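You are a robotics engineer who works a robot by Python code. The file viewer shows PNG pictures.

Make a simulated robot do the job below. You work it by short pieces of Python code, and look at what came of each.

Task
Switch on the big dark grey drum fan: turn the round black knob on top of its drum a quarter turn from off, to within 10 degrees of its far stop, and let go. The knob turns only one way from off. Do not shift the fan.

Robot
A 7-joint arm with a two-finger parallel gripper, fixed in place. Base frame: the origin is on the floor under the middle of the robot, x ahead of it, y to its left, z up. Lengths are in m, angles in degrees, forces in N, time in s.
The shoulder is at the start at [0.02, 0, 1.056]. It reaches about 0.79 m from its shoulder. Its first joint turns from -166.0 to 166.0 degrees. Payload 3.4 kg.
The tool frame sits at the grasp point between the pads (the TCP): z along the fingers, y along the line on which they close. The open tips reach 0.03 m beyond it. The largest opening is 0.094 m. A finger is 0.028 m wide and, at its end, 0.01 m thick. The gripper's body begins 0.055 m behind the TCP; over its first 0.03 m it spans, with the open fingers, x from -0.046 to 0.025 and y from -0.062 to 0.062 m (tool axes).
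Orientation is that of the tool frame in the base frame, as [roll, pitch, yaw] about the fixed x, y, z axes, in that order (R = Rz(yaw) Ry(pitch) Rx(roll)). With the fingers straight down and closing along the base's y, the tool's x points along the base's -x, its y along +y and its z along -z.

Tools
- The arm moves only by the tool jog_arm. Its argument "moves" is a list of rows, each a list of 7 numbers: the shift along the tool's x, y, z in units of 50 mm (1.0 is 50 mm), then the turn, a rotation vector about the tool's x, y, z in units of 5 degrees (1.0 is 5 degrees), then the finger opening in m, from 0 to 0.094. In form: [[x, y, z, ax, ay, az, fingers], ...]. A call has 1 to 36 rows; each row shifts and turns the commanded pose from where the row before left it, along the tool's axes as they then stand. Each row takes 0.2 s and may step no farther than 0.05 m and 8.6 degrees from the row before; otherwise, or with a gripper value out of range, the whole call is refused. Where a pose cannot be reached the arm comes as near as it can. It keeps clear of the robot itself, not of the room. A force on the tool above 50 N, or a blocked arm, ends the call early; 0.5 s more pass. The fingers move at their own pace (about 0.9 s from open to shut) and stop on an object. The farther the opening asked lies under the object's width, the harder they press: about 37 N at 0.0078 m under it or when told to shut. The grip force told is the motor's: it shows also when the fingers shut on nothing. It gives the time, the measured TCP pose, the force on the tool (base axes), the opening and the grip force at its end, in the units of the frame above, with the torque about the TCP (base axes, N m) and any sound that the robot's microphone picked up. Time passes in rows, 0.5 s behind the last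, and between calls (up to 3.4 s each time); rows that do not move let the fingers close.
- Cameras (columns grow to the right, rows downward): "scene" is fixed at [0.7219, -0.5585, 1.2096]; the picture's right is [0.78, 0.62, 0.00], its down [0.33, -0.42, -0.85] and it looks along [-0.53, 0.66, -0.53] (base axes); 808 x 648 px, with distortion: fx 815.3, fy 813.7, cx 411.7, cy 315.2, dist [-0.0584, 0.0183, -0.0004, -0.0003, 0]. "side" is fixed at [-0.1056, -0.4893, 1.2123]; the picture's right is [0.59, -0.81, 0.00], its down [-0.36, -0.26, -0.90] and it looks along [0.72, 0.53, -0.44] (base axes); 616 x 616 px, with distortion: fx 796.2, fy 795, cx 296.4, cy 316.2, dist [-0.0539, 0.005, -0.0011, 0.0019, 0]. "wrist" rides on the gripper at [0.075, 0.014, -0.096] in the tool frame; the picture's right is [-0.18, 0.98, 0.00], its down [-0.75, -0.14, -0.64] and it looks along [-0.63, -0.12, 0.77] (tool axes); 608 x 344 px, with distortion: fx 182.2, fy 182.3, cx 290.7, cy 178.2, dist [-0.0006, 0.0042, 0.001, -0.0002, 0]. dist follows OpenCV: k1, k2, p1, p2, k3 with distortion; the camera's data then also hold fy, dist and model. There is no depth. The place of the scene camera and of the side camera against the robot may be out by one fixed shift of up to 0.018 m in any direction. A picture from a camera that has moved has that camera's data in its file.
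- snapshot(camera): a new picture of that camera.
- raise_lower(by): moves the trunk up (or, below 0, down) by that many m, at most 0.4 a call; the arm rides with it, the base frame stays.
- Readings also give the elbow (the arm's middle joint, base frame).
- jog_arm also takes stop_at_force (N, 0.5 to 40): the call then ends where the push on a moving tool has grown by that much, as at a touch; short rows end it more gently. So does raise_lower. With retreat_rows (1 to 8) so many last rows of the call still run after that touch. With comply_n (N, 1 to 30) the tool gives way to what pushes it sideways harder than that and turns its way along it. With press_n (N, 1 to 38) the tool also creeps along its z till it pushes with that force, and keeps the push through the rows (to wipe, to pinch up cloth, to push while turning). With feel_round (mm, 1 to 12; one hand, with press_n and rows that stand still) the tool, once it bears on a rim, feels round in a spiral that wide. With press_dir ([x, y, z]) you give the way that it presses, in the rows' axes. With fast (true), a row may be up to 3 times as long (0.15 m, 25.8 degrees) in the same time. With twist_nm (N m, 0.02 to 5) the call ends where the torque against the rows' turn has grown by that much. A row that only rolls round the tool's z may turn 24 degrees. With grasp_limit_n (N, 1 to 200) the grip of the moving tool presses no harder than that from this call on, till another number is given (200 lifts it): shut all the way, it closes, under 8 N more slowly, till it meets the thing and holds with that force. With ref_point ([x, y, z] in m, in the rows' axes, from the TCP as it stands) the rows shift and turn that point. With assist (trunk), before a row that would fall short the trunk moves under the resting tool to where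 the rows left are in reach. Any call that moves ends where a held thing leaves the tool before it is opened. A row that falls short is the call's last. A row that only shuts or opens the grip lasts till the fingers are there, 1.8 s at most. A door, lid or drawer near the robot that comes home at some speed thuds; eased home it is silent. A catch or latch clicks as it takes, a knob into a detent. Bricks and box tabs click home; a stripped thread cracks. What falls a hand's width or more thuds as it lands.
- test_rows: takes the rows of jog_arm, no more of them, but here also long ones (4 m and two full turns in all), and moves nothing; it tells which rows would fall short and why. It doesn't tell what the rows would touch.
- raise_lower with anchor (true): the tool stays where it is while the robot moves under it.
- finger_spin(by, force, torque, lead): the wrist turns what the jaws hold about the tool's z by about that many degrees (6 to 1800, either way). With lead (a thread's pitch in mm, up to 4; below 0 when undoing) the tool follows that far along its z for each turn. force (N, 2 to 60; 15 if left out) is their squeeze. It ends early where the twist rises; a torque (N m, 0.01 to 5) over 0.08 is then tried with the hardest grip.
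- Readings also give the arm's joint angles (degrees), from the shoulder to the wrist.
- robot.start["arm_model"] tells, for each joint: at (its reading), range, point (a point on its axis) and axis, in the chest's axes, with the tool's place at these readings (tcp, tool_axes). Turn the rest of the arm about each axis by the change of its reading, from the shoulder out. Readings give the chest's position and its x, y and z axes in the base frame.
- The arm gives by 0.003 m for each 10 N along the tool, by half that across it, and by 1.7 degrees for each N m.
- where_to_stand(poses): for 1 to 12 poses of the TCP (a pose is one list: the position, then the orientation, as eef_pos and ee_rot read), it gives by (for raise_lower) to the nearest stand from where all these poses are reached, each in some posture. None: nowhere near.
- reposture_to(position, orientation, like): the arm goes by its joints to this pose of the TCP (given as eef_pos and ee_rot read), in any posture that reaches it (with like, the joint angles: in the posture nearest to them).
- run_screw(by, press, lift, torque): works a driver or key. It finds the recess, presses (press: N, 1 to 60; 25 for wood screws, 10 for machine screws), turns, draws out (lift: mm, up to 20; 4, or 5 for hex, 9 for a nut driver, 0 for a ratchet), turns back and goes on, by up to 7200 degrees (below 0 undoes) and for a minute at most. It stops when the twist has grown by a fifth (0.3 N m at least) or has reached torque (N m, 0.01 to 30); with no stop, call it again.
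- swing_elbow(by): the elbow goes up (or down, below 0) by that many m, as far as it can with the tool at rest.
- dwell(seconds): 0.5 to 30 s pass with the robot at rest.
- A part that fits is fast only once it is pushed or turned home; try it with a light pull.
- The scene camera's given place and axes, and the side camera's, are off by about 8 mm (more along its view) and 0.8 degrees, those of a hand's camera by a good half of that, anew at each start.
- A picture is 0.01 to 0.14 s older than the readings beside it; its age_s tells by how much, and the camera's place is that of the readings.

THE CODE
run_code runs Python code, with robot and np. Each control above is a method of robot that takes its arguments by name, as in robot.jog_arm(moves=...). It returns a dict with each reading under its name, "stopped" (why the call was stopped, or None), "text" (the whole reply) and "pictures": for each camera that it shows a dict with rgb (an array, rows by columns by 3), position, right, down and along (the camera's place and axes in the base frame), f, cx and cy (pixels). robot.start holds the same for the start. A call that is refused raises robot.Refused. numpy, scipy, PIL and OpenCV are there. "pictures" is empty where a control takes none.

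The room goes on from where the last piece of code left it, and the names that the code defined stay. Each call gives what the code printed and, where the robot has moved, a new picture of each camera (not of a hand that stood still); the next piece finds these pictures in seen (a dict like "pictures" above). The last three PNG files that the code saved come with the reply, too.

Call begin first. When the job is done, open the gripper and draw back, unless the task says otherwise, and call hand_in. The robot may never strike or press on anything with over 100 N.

Request:
begin()

```text
The code runs in /workdir/runs/start0.
clock: 0.0
eef_pos: [0.4084, 0.0061, 1.0393]
ee_rot: [-179.9, -0.2, 180.0]
contact_force: [0.5, -1.0, -0.5]
ft_torque: [0.0, 0.03, 0.01]
opening: 0.094
grasp_force: 0.1
joint angles: [8.3, 21.4, 14.6, 99.1, 10.4, 59.7, -3.7]
elbow: [0.1667, -0.0158, 1.3434]
trunk travel left (down, up): [-0.175, 0.211]
chest position: [0.0009, 0.0019, 1.0554]
chest axes: [[1.0, 0.0, -0.0014], [0.0, 1.0, -0.0007], [0.0014, 0.0007, 1.0]]
at 0 s; pictures: scene, wrist, side
```

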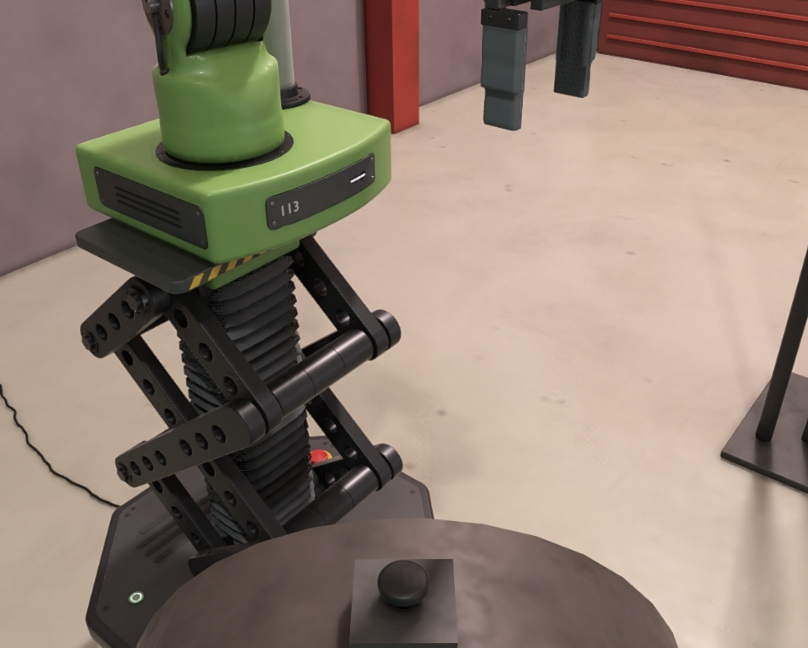

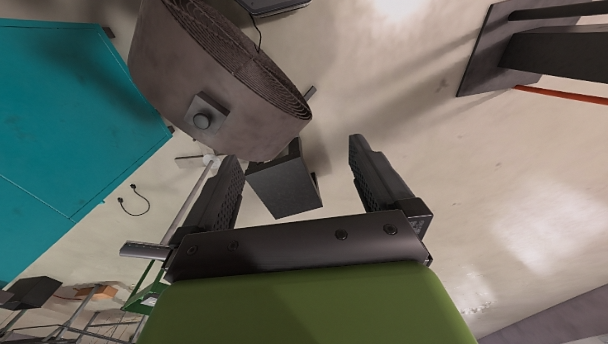

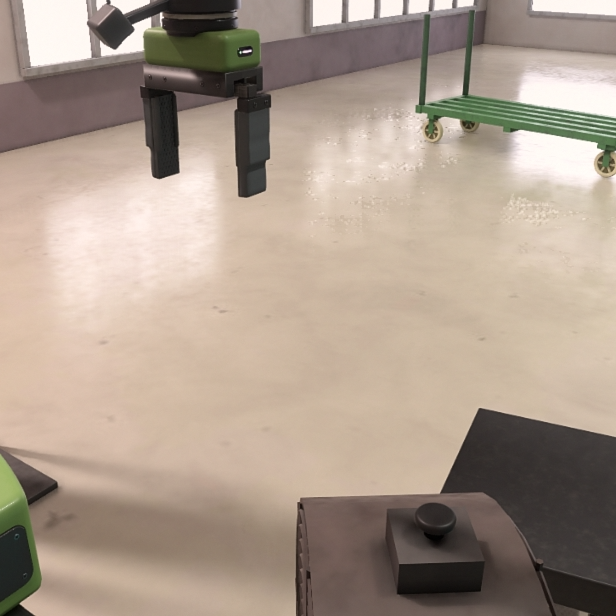

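```python
import numpy as np, cv2
from PIL import Image
print(robot.start.keys())
P=robot.start['pictures']
for k,v in P.items():
    print(k,{a:(b if a!='rgb' else b.shape) for a,b in v.items()})
print(robot.start['arm_model'])
def ray(c,u,v):
    K=np.array([[c['f'],0,c['cx']],[0,c.get('fy',c['f']),c['cy']],[0,0,1]])
    d=np.array(c.get('dist',[0]*5),float)
    p=cv2.undistortPoints(np.array([[[u,v]]],float),K,d)[0,0]
    r=p[0]*np.array(c['right'])+p[1]*np.array(c['down'])+np.array(c['along'])
    return np.array(c['position'],float),r/np.linalg.norm(r)
def tri(rs):
    A=sum(np.eye(3)-np.outer(r,r) for o,r in rs);b=sum((np.eye(3)-np.outer(r,r))@o for o,r in rs)
    x=np.linalg.solve(A,b)
    return x,[np.linalg.norm(np.cross(x-o,r)) for o,r in rs]
print(tri([ray(P['scene'],403,578),ray(P['side'],435,516),ray(P['wrist'],201,121)]))
print(tri([ray(P['scene'],403,578),ray(P['side'],435,516)]))
def crop(c,u,v,r,name,s=800,g=0.6):
    im=Image.fromarray(c['rgb']).crop((u-r,v-r,u+r,v+r)).resize((s,s),Image.BICUBIC)
    a=(np.array(im)/255.)**g*255
    Image.fromarray(a.astype(np.uint8)).save(name)
crop(P['scene'],403,590,70,'a.png');crop(P['side'],435,540,70,'b.png');crop(P['wrist'],201,121,50,'c.png')
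```

```text
dict_keys(['stopped', 'text', 'clock', 'eef_pos', 'ee_rot', 'contact_force', 'ft_torque', 'opening', 'grasp_force', 'joint angles', 'elbow', 'trunk travel left (down, up)', 'chest position', 'chest axes', 'pictures', 'arm_model'])
scene {'position': array([ 0.7219, -0.5585,  1.2096]), 'right': array([0.7831, 0.6219, 0.    ]), 'down': array([ 0.3324, -0.4186, -0.8451]), 'along': array([-0.5256,  0.6618, -0.5345]), 'f': 815.3, 'cx': 411.7, 'cy': 315.2, 'fy': 813.7, 'dist': array([-0.0584,  0.0183, -0.0004, -0.0003,  0.    ]), 'model': 'radial', 'age_s': 0.104, 'rgb': (648, 808, 3)}
wrist {'position': array([0.3319, 0.0205, 1.1357]), 'right': array([ 0.1839,  0.983 , -0.0012]), 'down': array([ 0.7553, -0.1404,  0.6402]), 'along': array([ 0.6291, -0.1186, -0.7682]), 'f': 182.2, 'cx': 290.7, 'cy': 178.2, 'fy': 182.3, 'dist': array([-0.0006,  0.0042,  0.001 , -0.0002,  0.    ]), 'model': 'radial', 'age_s': 0.038, 'rgb': (344, 608, 3)}
side {'position': array([-0.1056, -0.4893,  1.2123]), 'right': array([ 0.5926, -0.8055,  0.    ]), 'down': array([-0.3556, -0.2616, -0.8973]), 'along': array([ 0.7228,  0.5317, -0.4415]), 'f': 796.2, 'cx': 296.4, 'cy': 316.2, 'fy': 795.0, 'dist': array([-0.0539,  0.005 , -0.0011,  0.0019,  0.    ]), 'model': 'radial', 'age_s': 0.067, 'rgb': (616, 616, 3)}
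{'at': [8.29, 21.35, 14.6, 99.13, 10.43, 59.71, -3.69], 'range': [[-164.0, 164.0], [-84.0, 118.0], [-147.0, 147.0], [2.0, 147.0], [-84.0, 84.0], [-115.0, 115.0], [-172.0, 172.0]], 'point': [[0.0188, -0.0006, -0.1535], [0.0186, -0.0007, 0.0008], [0.0532, -0.0059, 0.0908], [0.1661, -0.0137, 0.2887], [0.3428, 0.0086, 0.2268], [0.4047, 0.0046, 0.1907], [0.4048, 0.0047, 0.1207]], 'axis': [[0.0014, 0.0007, -1.0], [0.1442, 0.9896, 0.0009], [0.359, -0.0531, 0.9318], [-0.0929, 0.9914, 0.0923], [-0.5019, 0.0335, -0.8643], [0.0644, 0.9979, 0.0012], [0.0017, 0.0011, -1.0]], 'slides': [False, False, False, False, False, False, False], 'tcp': [0.405, 0.0049, -0.0143], 'tool_axes': [[-1.0, 0.0001, -0.0017], [0.0001, 1.0, 0.0011], [0.0017, 0.0011, -1.0]]}
(array([ 0.4613908 , -0.23470804,  0.70086132]), [np.float64(0.006467239508316534), np.float64(0.005395868219673751), np.float64(0.007288594827205487)])
(array([ 0.45656318, -0.23849018,  0.70429448]), [np.float64(0.0034959630897588), np.float64(0.0034959630897587815)])
at 0 s; pictures: a.png, b.png, c.png
```

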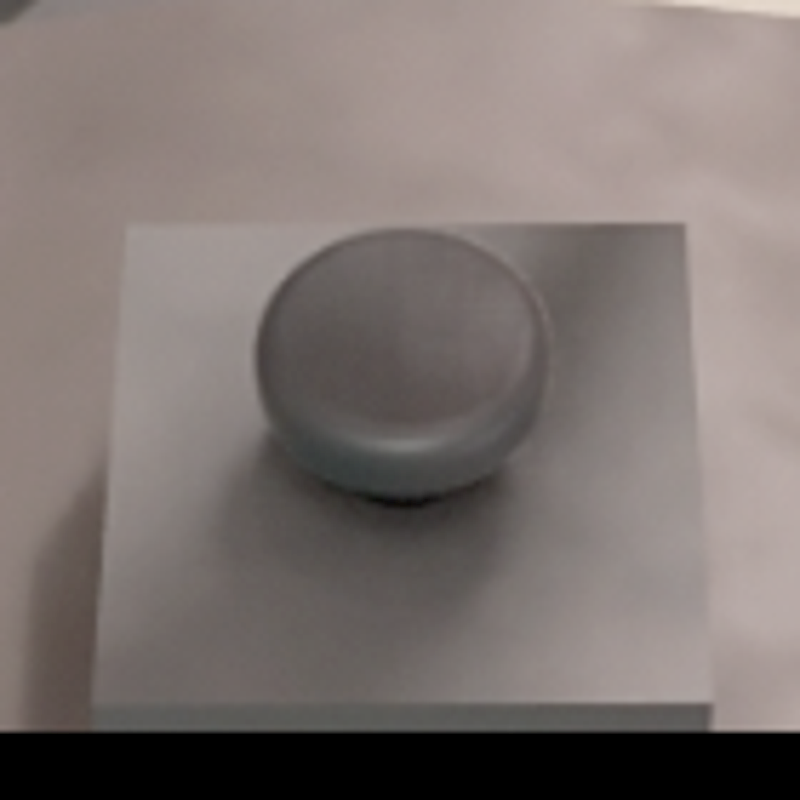

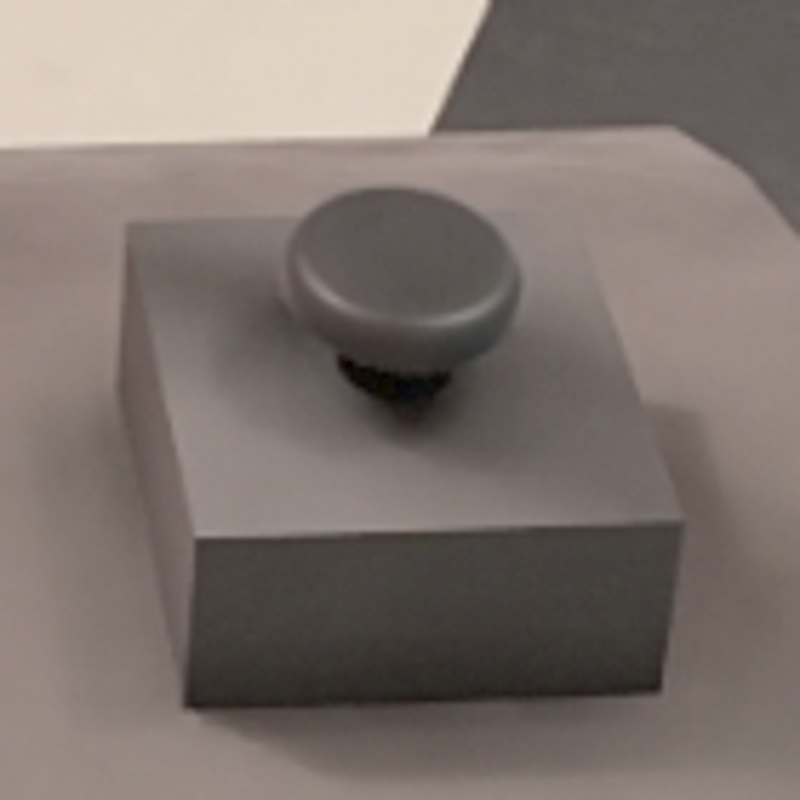

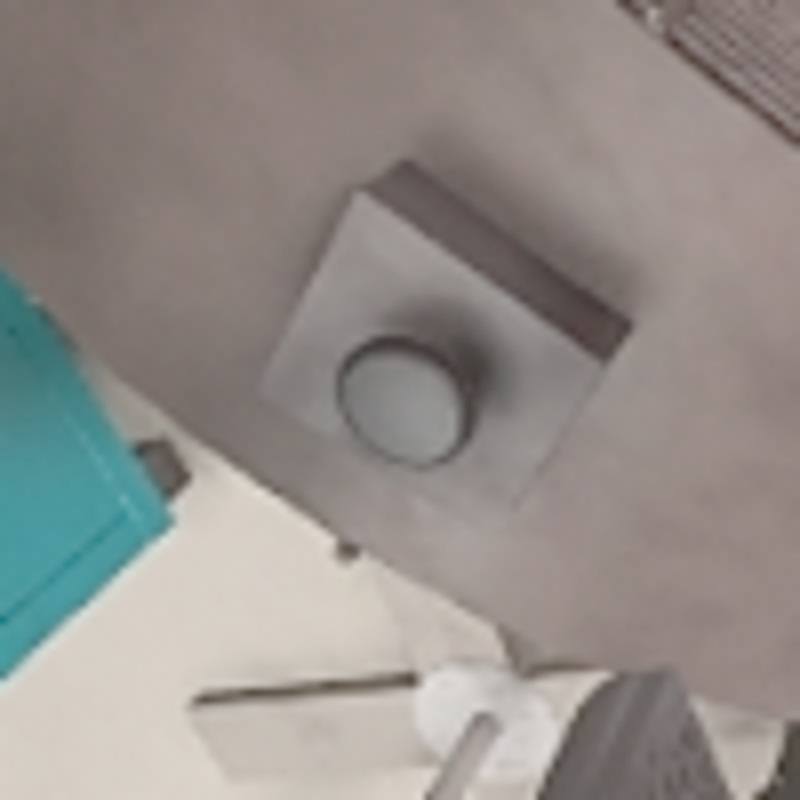

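```python
from scipy.spatial.transform import Rotation as Rot
last=robot.start
def pose(r=None):
    r=r or last
    return np.array(r['eef_pos'],float),Rot.from_euler('xyz',r['ee_rot'],degrees=True)
def rows_to(p1,R1,op,step=0.03,astep=6,frm=None):
    p0,R0=frm or pose()
    p1=np.array(p1,float)
    rv=(R0.inv()*R1).as_rotvec()
    n=int(max(1,np.ceil(np.linalg.norm(p1-p0)/step),np.ceil(np.degrees(np.linalg.norm(rv))/astep)))
    rows=[];R=R0
    for i in range(n):
        d=R.inv().apply((p1-p0)/n)/0.05
        rows.append([*map(float,d),*map(float,np.degrees(rv)/n/5),op])
        R=R*Rot.from_rotvec(rv/n)
    return rows
def jog(rows,**k):
    global last
    last=robot.jog_arm(moves=rows,**k)
    print(last['text'])
    return last
def down(yaw=180): return Rot.from_euler('xyz',[180,0,yaw],degrees=True)
rows=rows_to([0.46,-0.236,0.83],down(),0.094)
print(robot.test_rows(moves=rows)['text'])
print(robot.where_to_stand(poses=[[0.46,-0.236,0.69,180,0,y] for y in (90,135,180,225,270)])['text'])
jog(rows)
```

```text
every row is in reach
by: -0.1
clock: 3.5
eef_pos: [0.4597, -0.2379, 0.8324]
ee_rot: [180.0, 0.3, 180.0]
contact_force: [0.0, 0.5, -0.3]
ft_torque: [0.0, 0.02, -0.02]
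opening: 0.094
grasp_force: 0.0
joint angles: [28.5, 58.2, 0.1, 77.0, -0.2, 44.4, -28.4]
elbow: [0.2757, -0.1368, 1.197]
joints allow a turn about the tool's z of: [250.0, -190.0]
trunk travel left (down, up): [-0.175, 0.211]
chest position: [0.0012, 0.0002, 1.0546]
chest axes: [[1.0, 0.0, -0.0018], [0.0, 1.0, 0.0002], [0.0018, -0.0002, 1.0]]
at 3 s; pictures: scene, wrist, side
```

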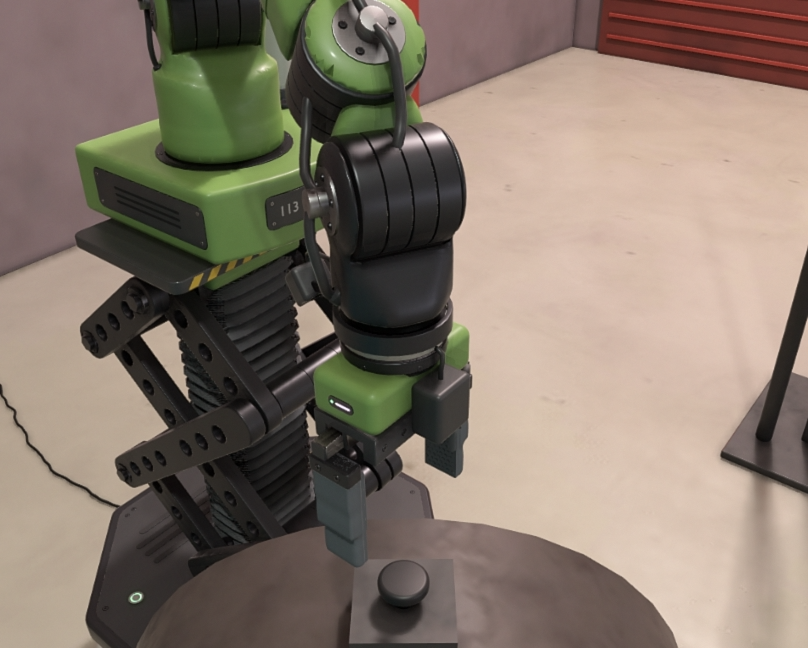

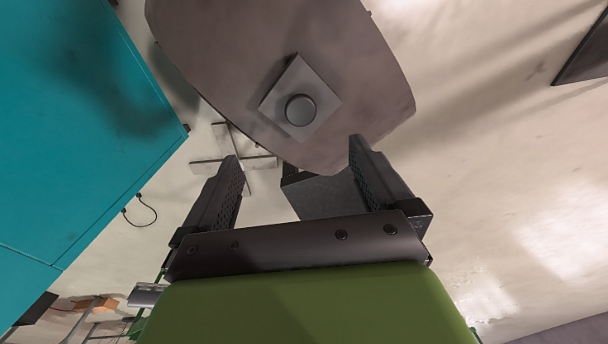

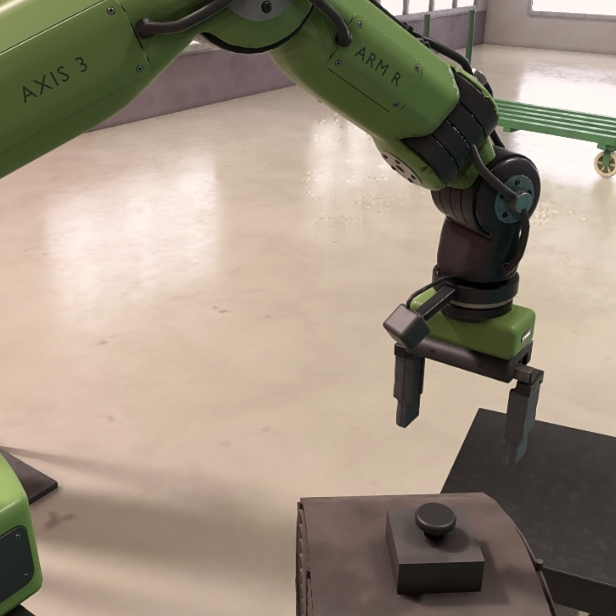

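```python
views=[(dict(last),seen['wrist'])]
last=robot.raise_lower(by=-0.12,anchor=True);print(last['text'])
jog(rows_to([0.46,-0.236,0.78],down(),0.094))
def snap(cam='wrist'):
    r=robot.snapshot(camera=cam); return r['pictures'][cam]
def proj(c,X):
    X=np.atleast_2d(X)-c['position']
    pc=np.c_[X@c['right'],X@c['down'],X@c['along']]
    K=np.array([[c['f'],0,c['cx']],[0,c.get('fy',c['f']),c['cy']],[0,0,1]])
    return cv2.projectPoints(pc,np.zeros(3),np.zeros(3),K,np.array(c.get('dist',[0]*5),float))[0][:,0]
c=snap();views.append((dict(last),c))
u,v=proj(c,[0.46,-0.236,0.70])[0];print(u,v)
crop(c,int(u),int(v),70,'a.png')
```

```text
clock: 5.9
eef_pos: [0.4593, -0.2359, 0.8327]
ee_rot: [179.9, 0.3, -179.9]
contact_force: [-0.3, -0.2, -0.1]
ft_torque: [0.05, -0.03, 0.02]
opening: 0.094
grasp_force: 0.0
joint angles: [29.0, 46.0, 1.5, 73.2, 1.7, 60.5, -29.5]
elbow: [0.242, -0.1253, 1.1363]
trunk travel left (down, up): [-0.055, 0.331]
chest position: [0.001, -0.0002, 0.9346]
chest axes: [[1.0, 0.0, -0.0017], [0.0, 1.0, 0.0002], [0.0017, -0.0002, 1.0]]
clock: 6.7
eef_pos: [0.461, -0.2372, 0.7787]
ee_rot: [179.8, 0.1, 180.0]
contact_force: [0.0, 0.6, -1.3]
ft_torque: [-0.02, -0.02, 0.03]
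opening: 0.094
grasp_force: 0.1
joint angles: [29.0, 51.0, 1.3, 75.7, 1.4, 53.2, -29.3]
elbow: [0.2591, -0.133, 1.1133]
joints allow a turn about the tool's z of: [250.0, -200.0]
trunk travel left (down, up): [-0.055, 0.331]
chest position: [0.001, -0.0003, 0.9347]
chest axes: [[1.0, 0.0, -0.0017], [0.0, 1.0, 0.0003], [0.0017, -0.0003, 1.0]]
290.6117299062933 124.65394773542954
at 7 s; pictures: scene, wrist, side, a.png
```

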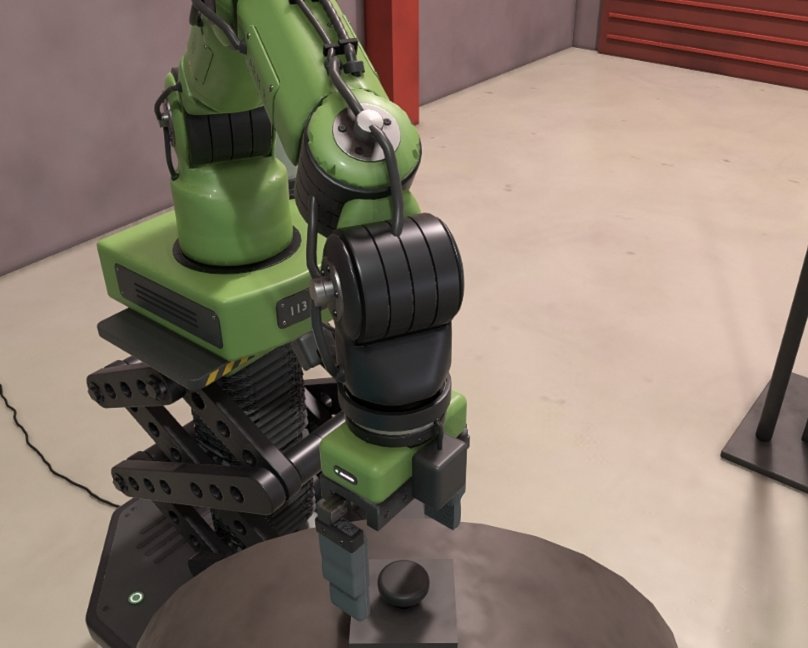

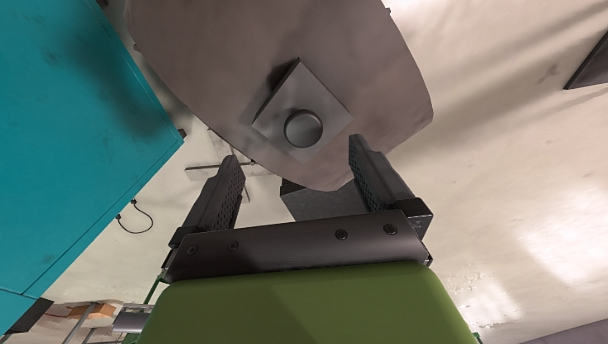

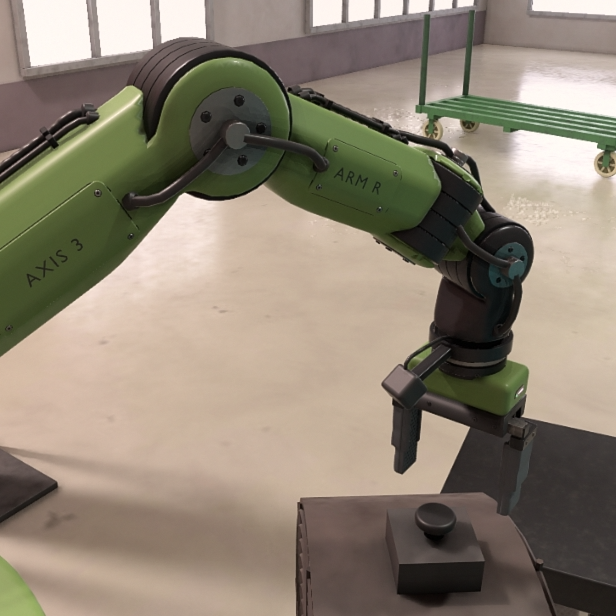

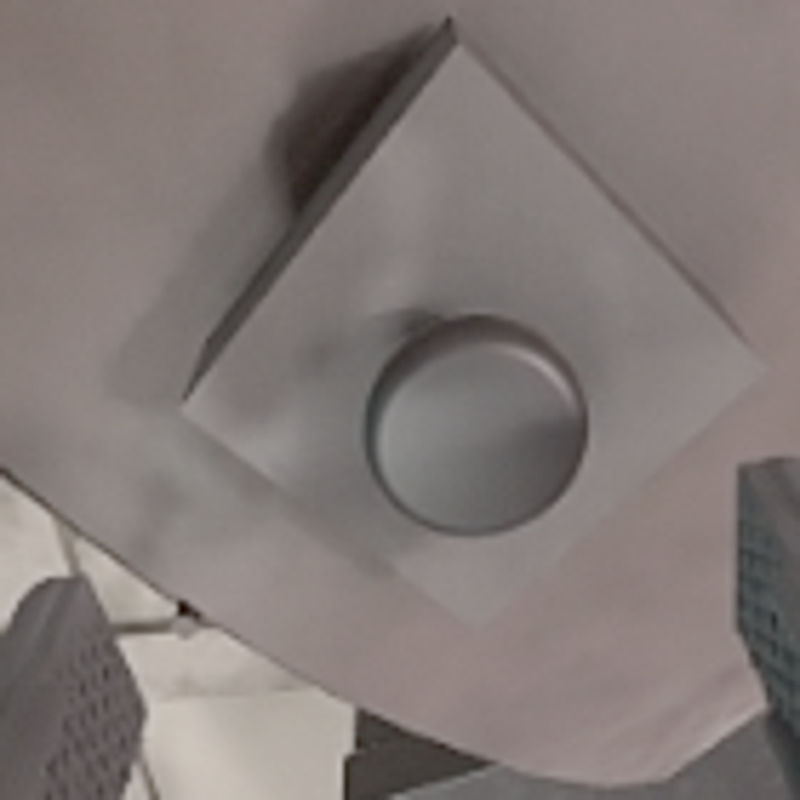

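```python
def jq(rows,**k):
    global last
    last=robot.jog_arm(moves=rows,**k)
    print(last['stopped'],last['eef_pos'],last['ee_rot'],'F',last['contact_force'],'T',last['ft_torque'],last['opening'],last['grasp_force'])
    return last
Z=lambda op,n=2:[[0,0,0,0,0,0,op]]*n
for i,y in enumerate((90,0,270)):
    if y==270:
        jq(rows_to([0.464,-0.23,0.78],down(135),0.094,astep=8))
    jq(rows_to([0.464,-0.23,0.78],down(y),0.094,astep=8)+Z(0.094))
    c=snap();views.append((dict(last),c))
    u,v=proj(c,[0.464,-0.23,0.70])[0];print(int(u),int(v))
    crop(c,int(u),int(v),70,'v%d.png'%i)
```

```text
None [0.4633, -0.2316, 0.7782] [-179.6, -0.1, 90.0] F [-0.4, -0.5, 0.3] T [0.0, -0.02, -0.03] 0.094 0.1
292 124
None [0.4655, -0.2278, 0.7815] [179.8, 0.0, -0.3] F [-0.1, 0.9, 0.0] T [0.0, -0.01, 0.04] 0.094 0.1
293 121
None [0.4632, -0.2307, 0.7798] [-179.9, 0.0, 135.0] F [-0.9, -0.1, 0.3] T [-0.06, -0.01, -0.01] 0.094 0.0
None [0.4644, -0.2301, 0.7791] [-179.8, -0.2, -89.8] F [-0.3, -0.6, 0.5] T [0.03, 0.03, -0.01] 0.094 0.0
291 124
at 21 s; pictures: scene, wrist, side, v0.png, v1.png, v2.png
```

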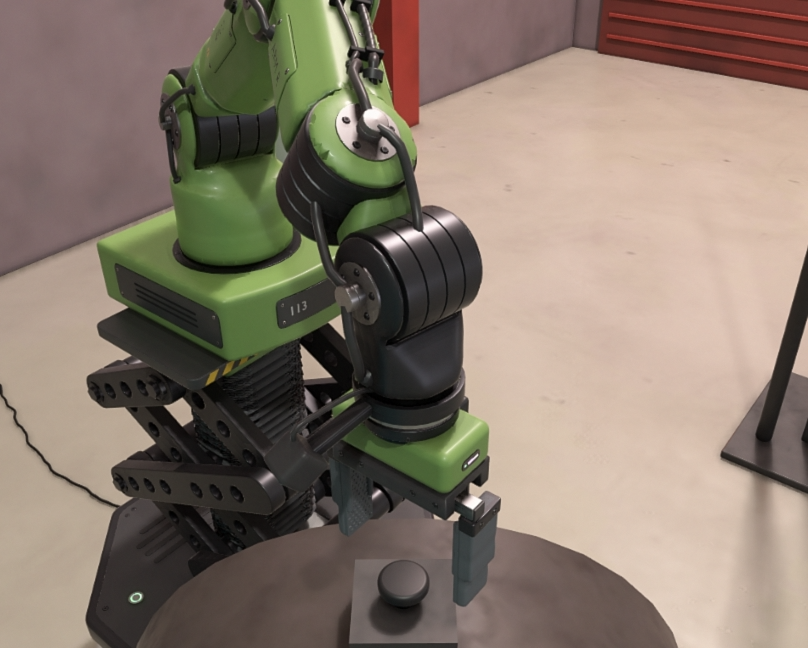

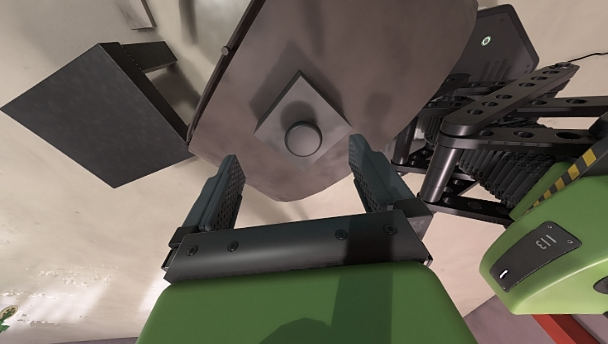

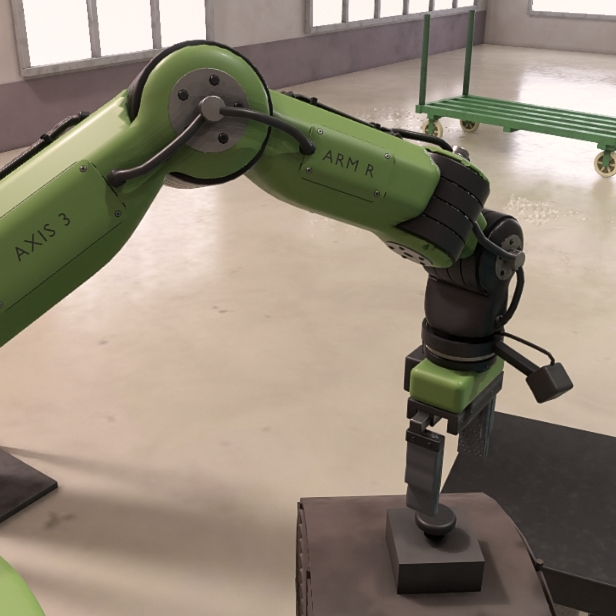

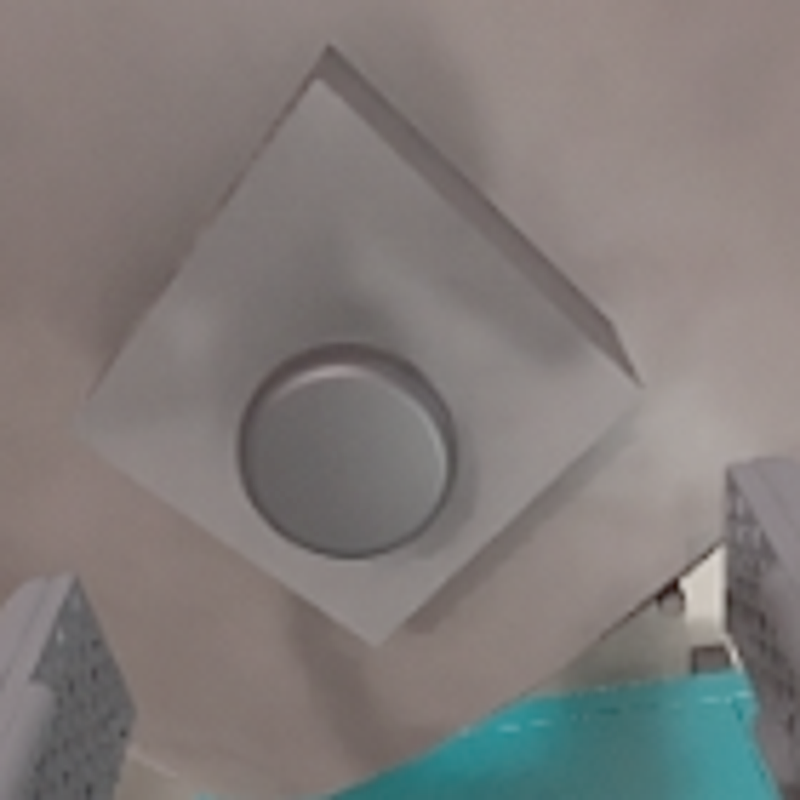

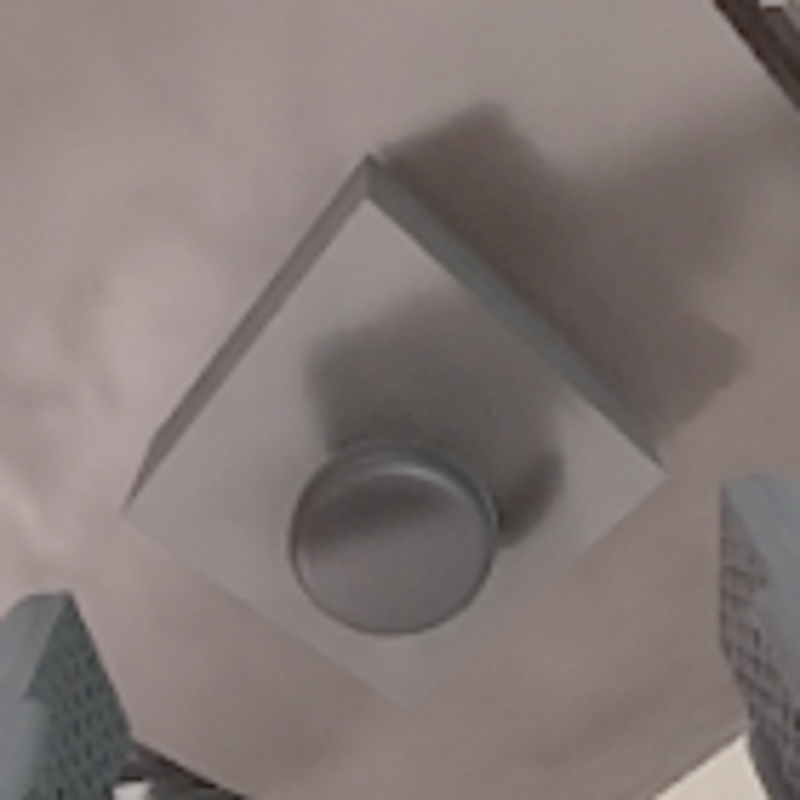

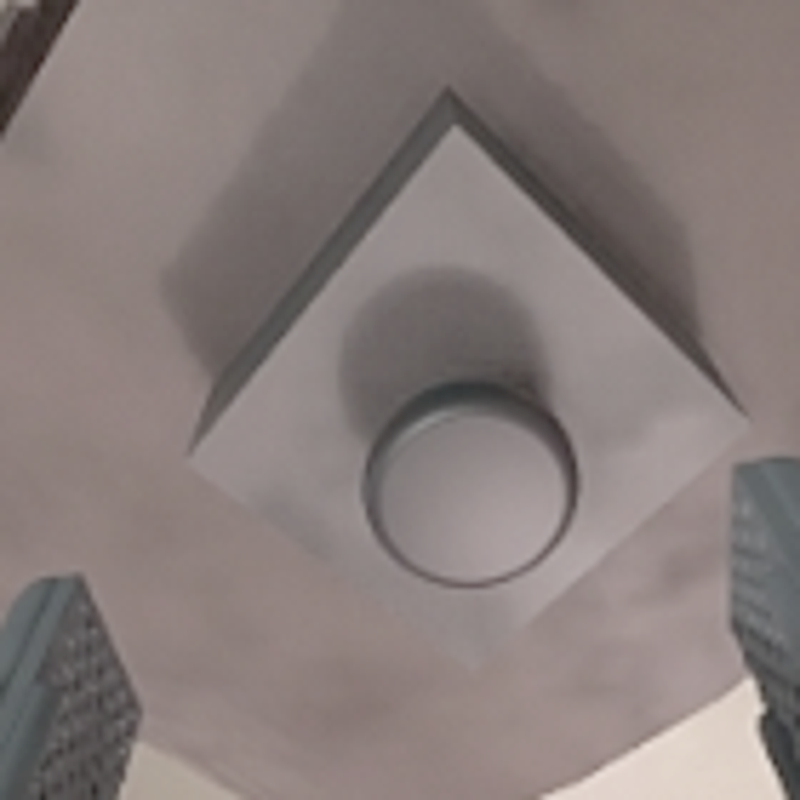

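```python
from scipy.optimize import least_squares
obs=[((290,124),{'k':(476,425),'-x':(458,42),'-y':(182,407),'+y':(768,367),'+x':(478,630)}),
((292,124),{'k':(347,451),'+y':(318,79),'-x':(76,427),'+x':(641,386),'-y':(377,646)}),
((293,121),{'k':(394,538),'+x':(367,198),'+y':(122,515),'-y':(665,472),'-x':(411,709)}),
((291,124),{'k':(470,484),'-y':(455,124),'+x':(188,459),'-x':(750,420),'+y':(472,670)})]
names=['k','-x','-y','+x','+y']
def px(o,p): return (o[0]-70+p[0]*140/800-.5,o[1]-70+p[1]*140/800-.5)
X0=[]
for n in names:
    x,e=tri([ray(views[i+1][1],*px(o,d[n])) for i,(o,d) in enumerate(obs)]);print(n,x.round(4),np.round(e,4));X0.append(x)
def adj(c,q):
    B=np.c_[c['right'],c['down'],c['along']]
    B2=B@Rot.from_rotvec(q[:3]).as_matrix()
    d=dict(c);d['right'],d['down'],d['along']=B2.T;d['position']=c['position']+B@q[3:];return d
def res(z):
    X=z[6:].reshape(-1,3);r=[]
    for i,(o,d) in enumerate(obs):
        c=adj(views[i+1][1],z[:6])
        r+=list(((proj(c,X)-np.array([px(o,d[n]) for n in names]))/0.5).ravel())
    return np.r_[r,z[:3]/0.006,z[3:6]/0.003]
s=least_squares(res,np.r_[np.zeros(6),np.ravel(X0)]);print(s.x[:6],np.abs(s.fun).max());X=s.x[6:].reshape(-1,3);print(X.round(4))
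print('box c',X[1:].mean(0),'n',np.linalg.svd(X[1:]-X[1:].mean(0))[2][-1],[np.linalg.norm(X[1+i]-X[1+(i+1)%4]) for i in range(4)])
c=views[2][1];print('diam',219*140/800/182.2*((X[0]-c['position'])@c['along']))
# side cam heights
S=P['side']
for nm,p in dict(fl=(197,538),fr=(684,520),bl=(128,224),k=(402,275)).items():
    o,r=ray(S,*px((435,540),p));print(nm,o+r*(X[1:,2].mean()-o[2])/r[2])
```

```text
k [ 0.4542 -0.2253  0.7252] [0.0012 0.0015 0.0015 0.0007]
-x [ 0.4066 -0.2201  0.7095] [0.0013 0.0023 0.0021 0.001 ]
-y [ 0.4491 -0.2731  0.7103] [0.0012 0.0015 0.0009 0.0007]
+x [ 0.502  -0.2305  0.7103] [0.001  0.0016 0.0016 0.0011]
+y [ 0.4598 -0.1774  0.7108] [0.0011 0.0016 0.0013 0.0006]
[ 1.13256807e-02 -2.32675103e-06  6.86329302e-04 -1.20057031e-03
 -1.96874403e-03 -1.36276339e-03] 3.293648419855913
[[ 0.4537 -0.225   0.7157]
 [ 0.4034 -0.2194  0.698 ]
 [ 0.4483 -0.2756  0.6992]
 [ 0.504  -0.2306  0.6996]
 [ 0.4597 -0.1744  0.7   ]]
box c [ 0.45385803 -0.22497253  0.69920212] n [-0.01713941 -0.00619852  0.9998339 ] [np.float64(0.0719339103807554), np.float64(0.07167815440871056), np.float64(0.07154959775464968), np.float64(0.07209622899693278)]
diam 0.03568706103431736
fl [ 0.38292042 -0.24402274  0.69920212]
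fr [ 0.43155196 -0.30436118  0.69920212]
bl [ 0.4418457  -0.19664738  0.69920212]
k [ 0.45772185 -0.24087026  0.69920212]
at 21 s; pictures: none, as the robot has not moved
```

```python
c=views[0][1];crop(c,300,105,70,'a.png')
jq(rows_to([0.4538,-0.225,0.775],down(218),0.06,astep=8)+Z(0.06))
c=snap();views.append((dict(last),c));crop(c,290,130,70,'b.png')
```

```text
None [0.4519, -0.2247, 0.7754] [-179.9, 0.1, -142.1] F [-1.1, 0.7, 0.6] T [0.02, -0.01, -0.03] 0.0601 0.1
at 23 s; pictures: scene, wrist, side, a.png, b.png
```

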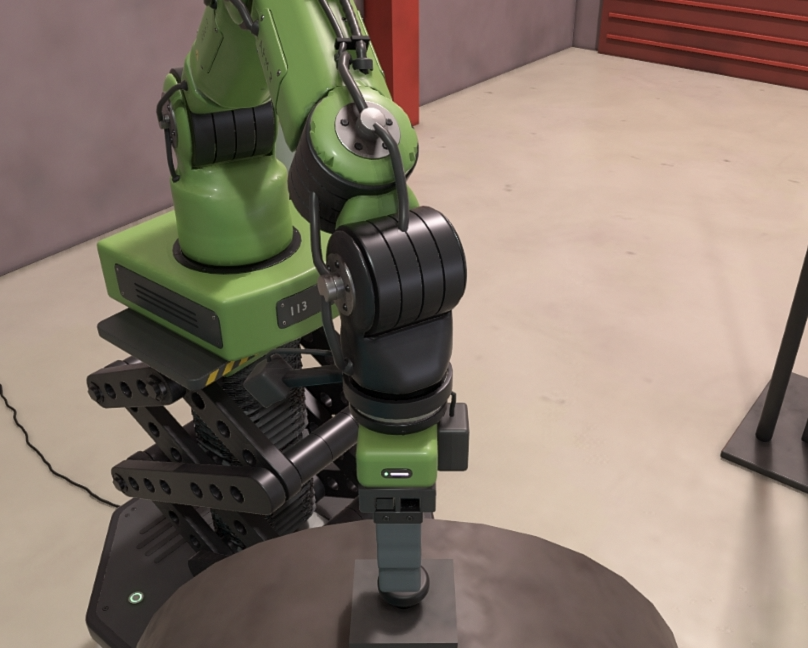

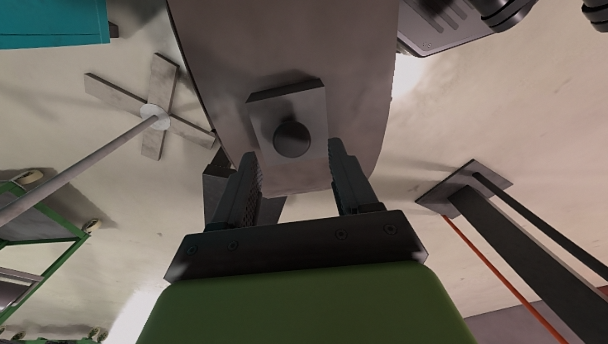

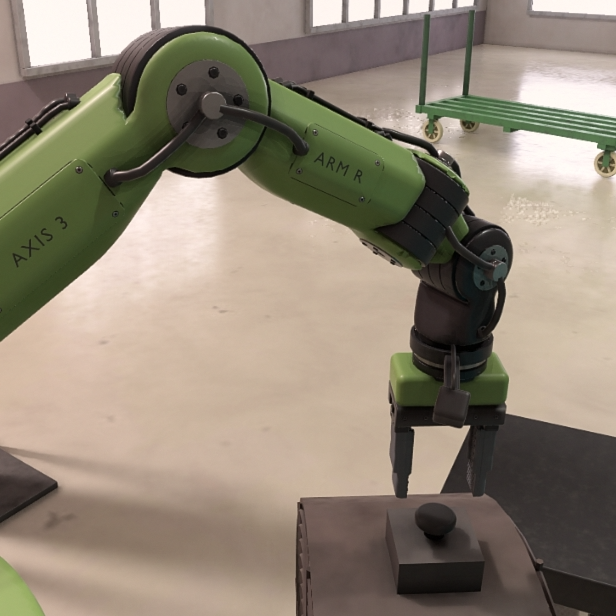

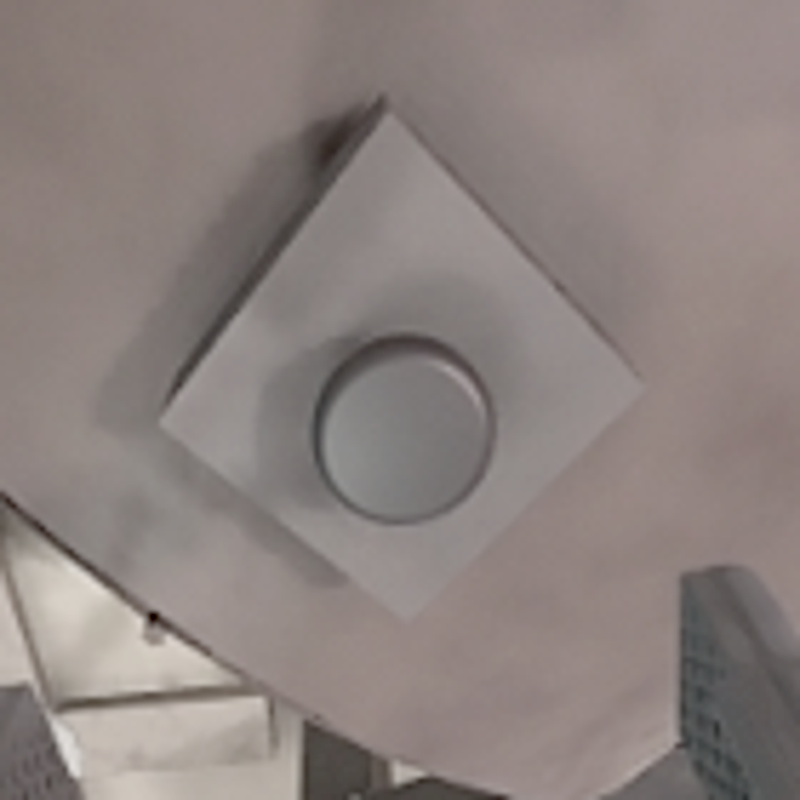

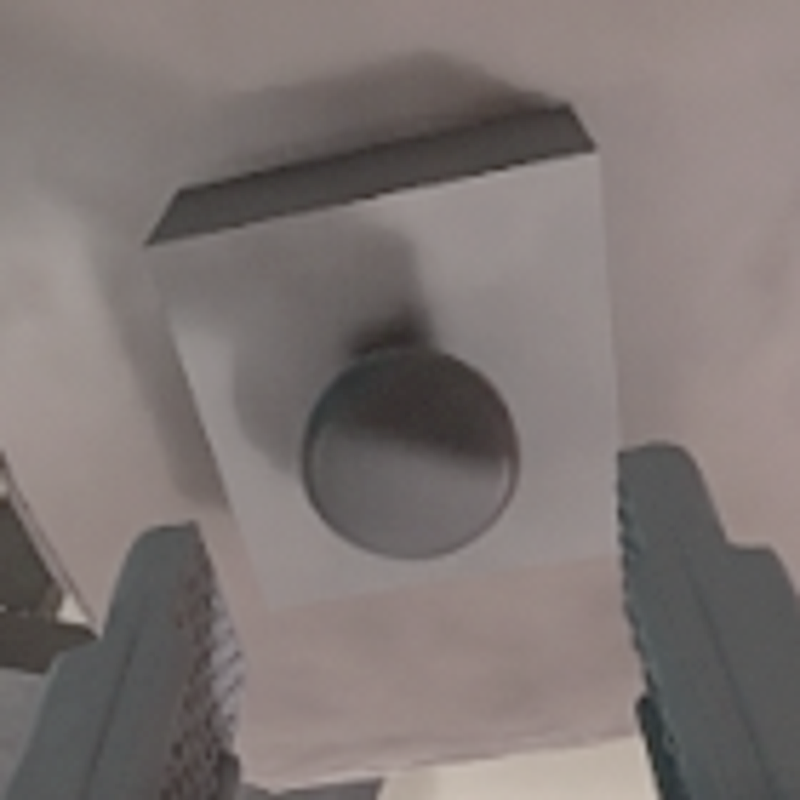

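```python
allobs=[((300,105),{'k':(403,428),'-x':(390,112),'-y':(159,424),'+y':(648,385),'+x':(409,624)})]+obs+[((290,130),{'k':(411,452),'-y':(146,245),'-x':(597,152),'+y':(622,550),'+x':(272,608)})]
def res(z):
    X=z[6:].reshape(-1,3);r=[]
    for i,(o,d) in enumerate(allobs):
        c=adj(views[i][1],z[:6])
        r+=list(((proj(c,X)-np.array([px(o,d[n]) for n in names]))/0.5).ravel())
    return np.r_[r,z[:3]/0.008,z[3:6]/0.004]
s=least_squares(res,np.r_[np.zeros(6),np.ravel(X0)]);print(s.x[:6],np.abs(s.fun).max());X=s.x[6:].reshape(-1,3);print(X.round(4))
print('box c',X[1:].mean(0),'n',np.linalg.svd(X[1:]-X[1:].mean(0))[2][-1],[np.linalg.norm(X[1+i]-X[1+(i+1)%4]) for i in range(4)])
print(s.fun[:60].reshape(6,10).round(1))
crop(seen['side'],435,510,80,'a.png')
```

```text
[ 0.010546    0.01060455  0.00783816 -0.00411818 -0.00840493 -0.00643982] 2.8642241506459527
[[ 0.4526 -0.2246  0.6986]
 [ 0.3973 -0.2181  0.6798]
 [ 0.4465 -0.2804  0.6805]
 [ 0.5083 -0.2307  0.6814]
 [ 0.4594 -0.1687  0.6817]]
box c [ 0.45286549 -0.22448083  0.6808279 ] n [-0.01596176 -0.00878347  0.99983402] [np.float64(0.07941257245287323), np.float64(0.07920881692028595), np.float64(0.0789613481509192), np.float64(0.07935178153386)]
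[[ 1.7  1.1  1.2  0.9  1.4 -0.1  1.1 -0.9  0.4  1.3]
 [-1.7 -1.  -1.6 -0.3 -1.9 -0.3 -1.1 -1.6 -2.4 -0.6]
 [ 0.   0.3 -2.3  0.6 -0.7 -0.7 -0.7  1.9 -0.2  0.2]
 [ 0.2 -2.2 -0.7 -2.9  0.9 -2.2 -0.  -2.7 -0.7 -1.4]
 [ 2.9  0.7  0.9  1.6  2.4  1.   1.7  2.4  1.4  1. ]
 [-0.2  1.  -1.  -0.2 -1.   1.4 -0.7  0.7  1.6  0.2]]
at 23 s; pictures: a.png
```

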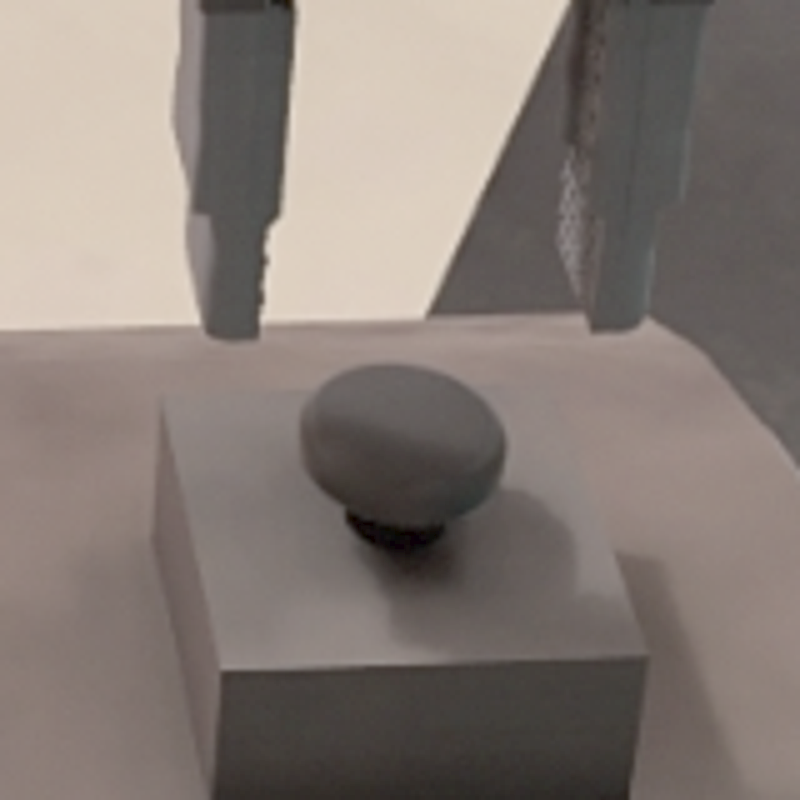

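```python
jq(rows_to([0.4530,-0.2247,0.75],down(218),0.06)+Z(0.06),stop_at_force=4)
jq(rows_to([0.4530,-0.2247,0.722],down(218),0.06,step=0.003)+Z(0.06),stop_at_force=3)
crop(snap('side'),435,510,80,'a.png');crop(snap('scene'),403,570,78,'b.png');crop(snap(),290,150,70,'c.png')
```

```text
None [0.4529, -0.2262, 0.7489] [-179.8, 0.0, -142.1] F [-0.2, 0.0, -0.3] T [0.02, -0.02, -0.01] 0.0601 0.0
None [0.4533, -0.2237, 0.7229] [179.5, 0.0, -142.1] F [0.8, -0.6, 0.9] T [-0.01, 0.02, 0.02] 0.0601 0.1
at 27 s; pictures: scene, wrist, side, a.png, b.png, c.png
```

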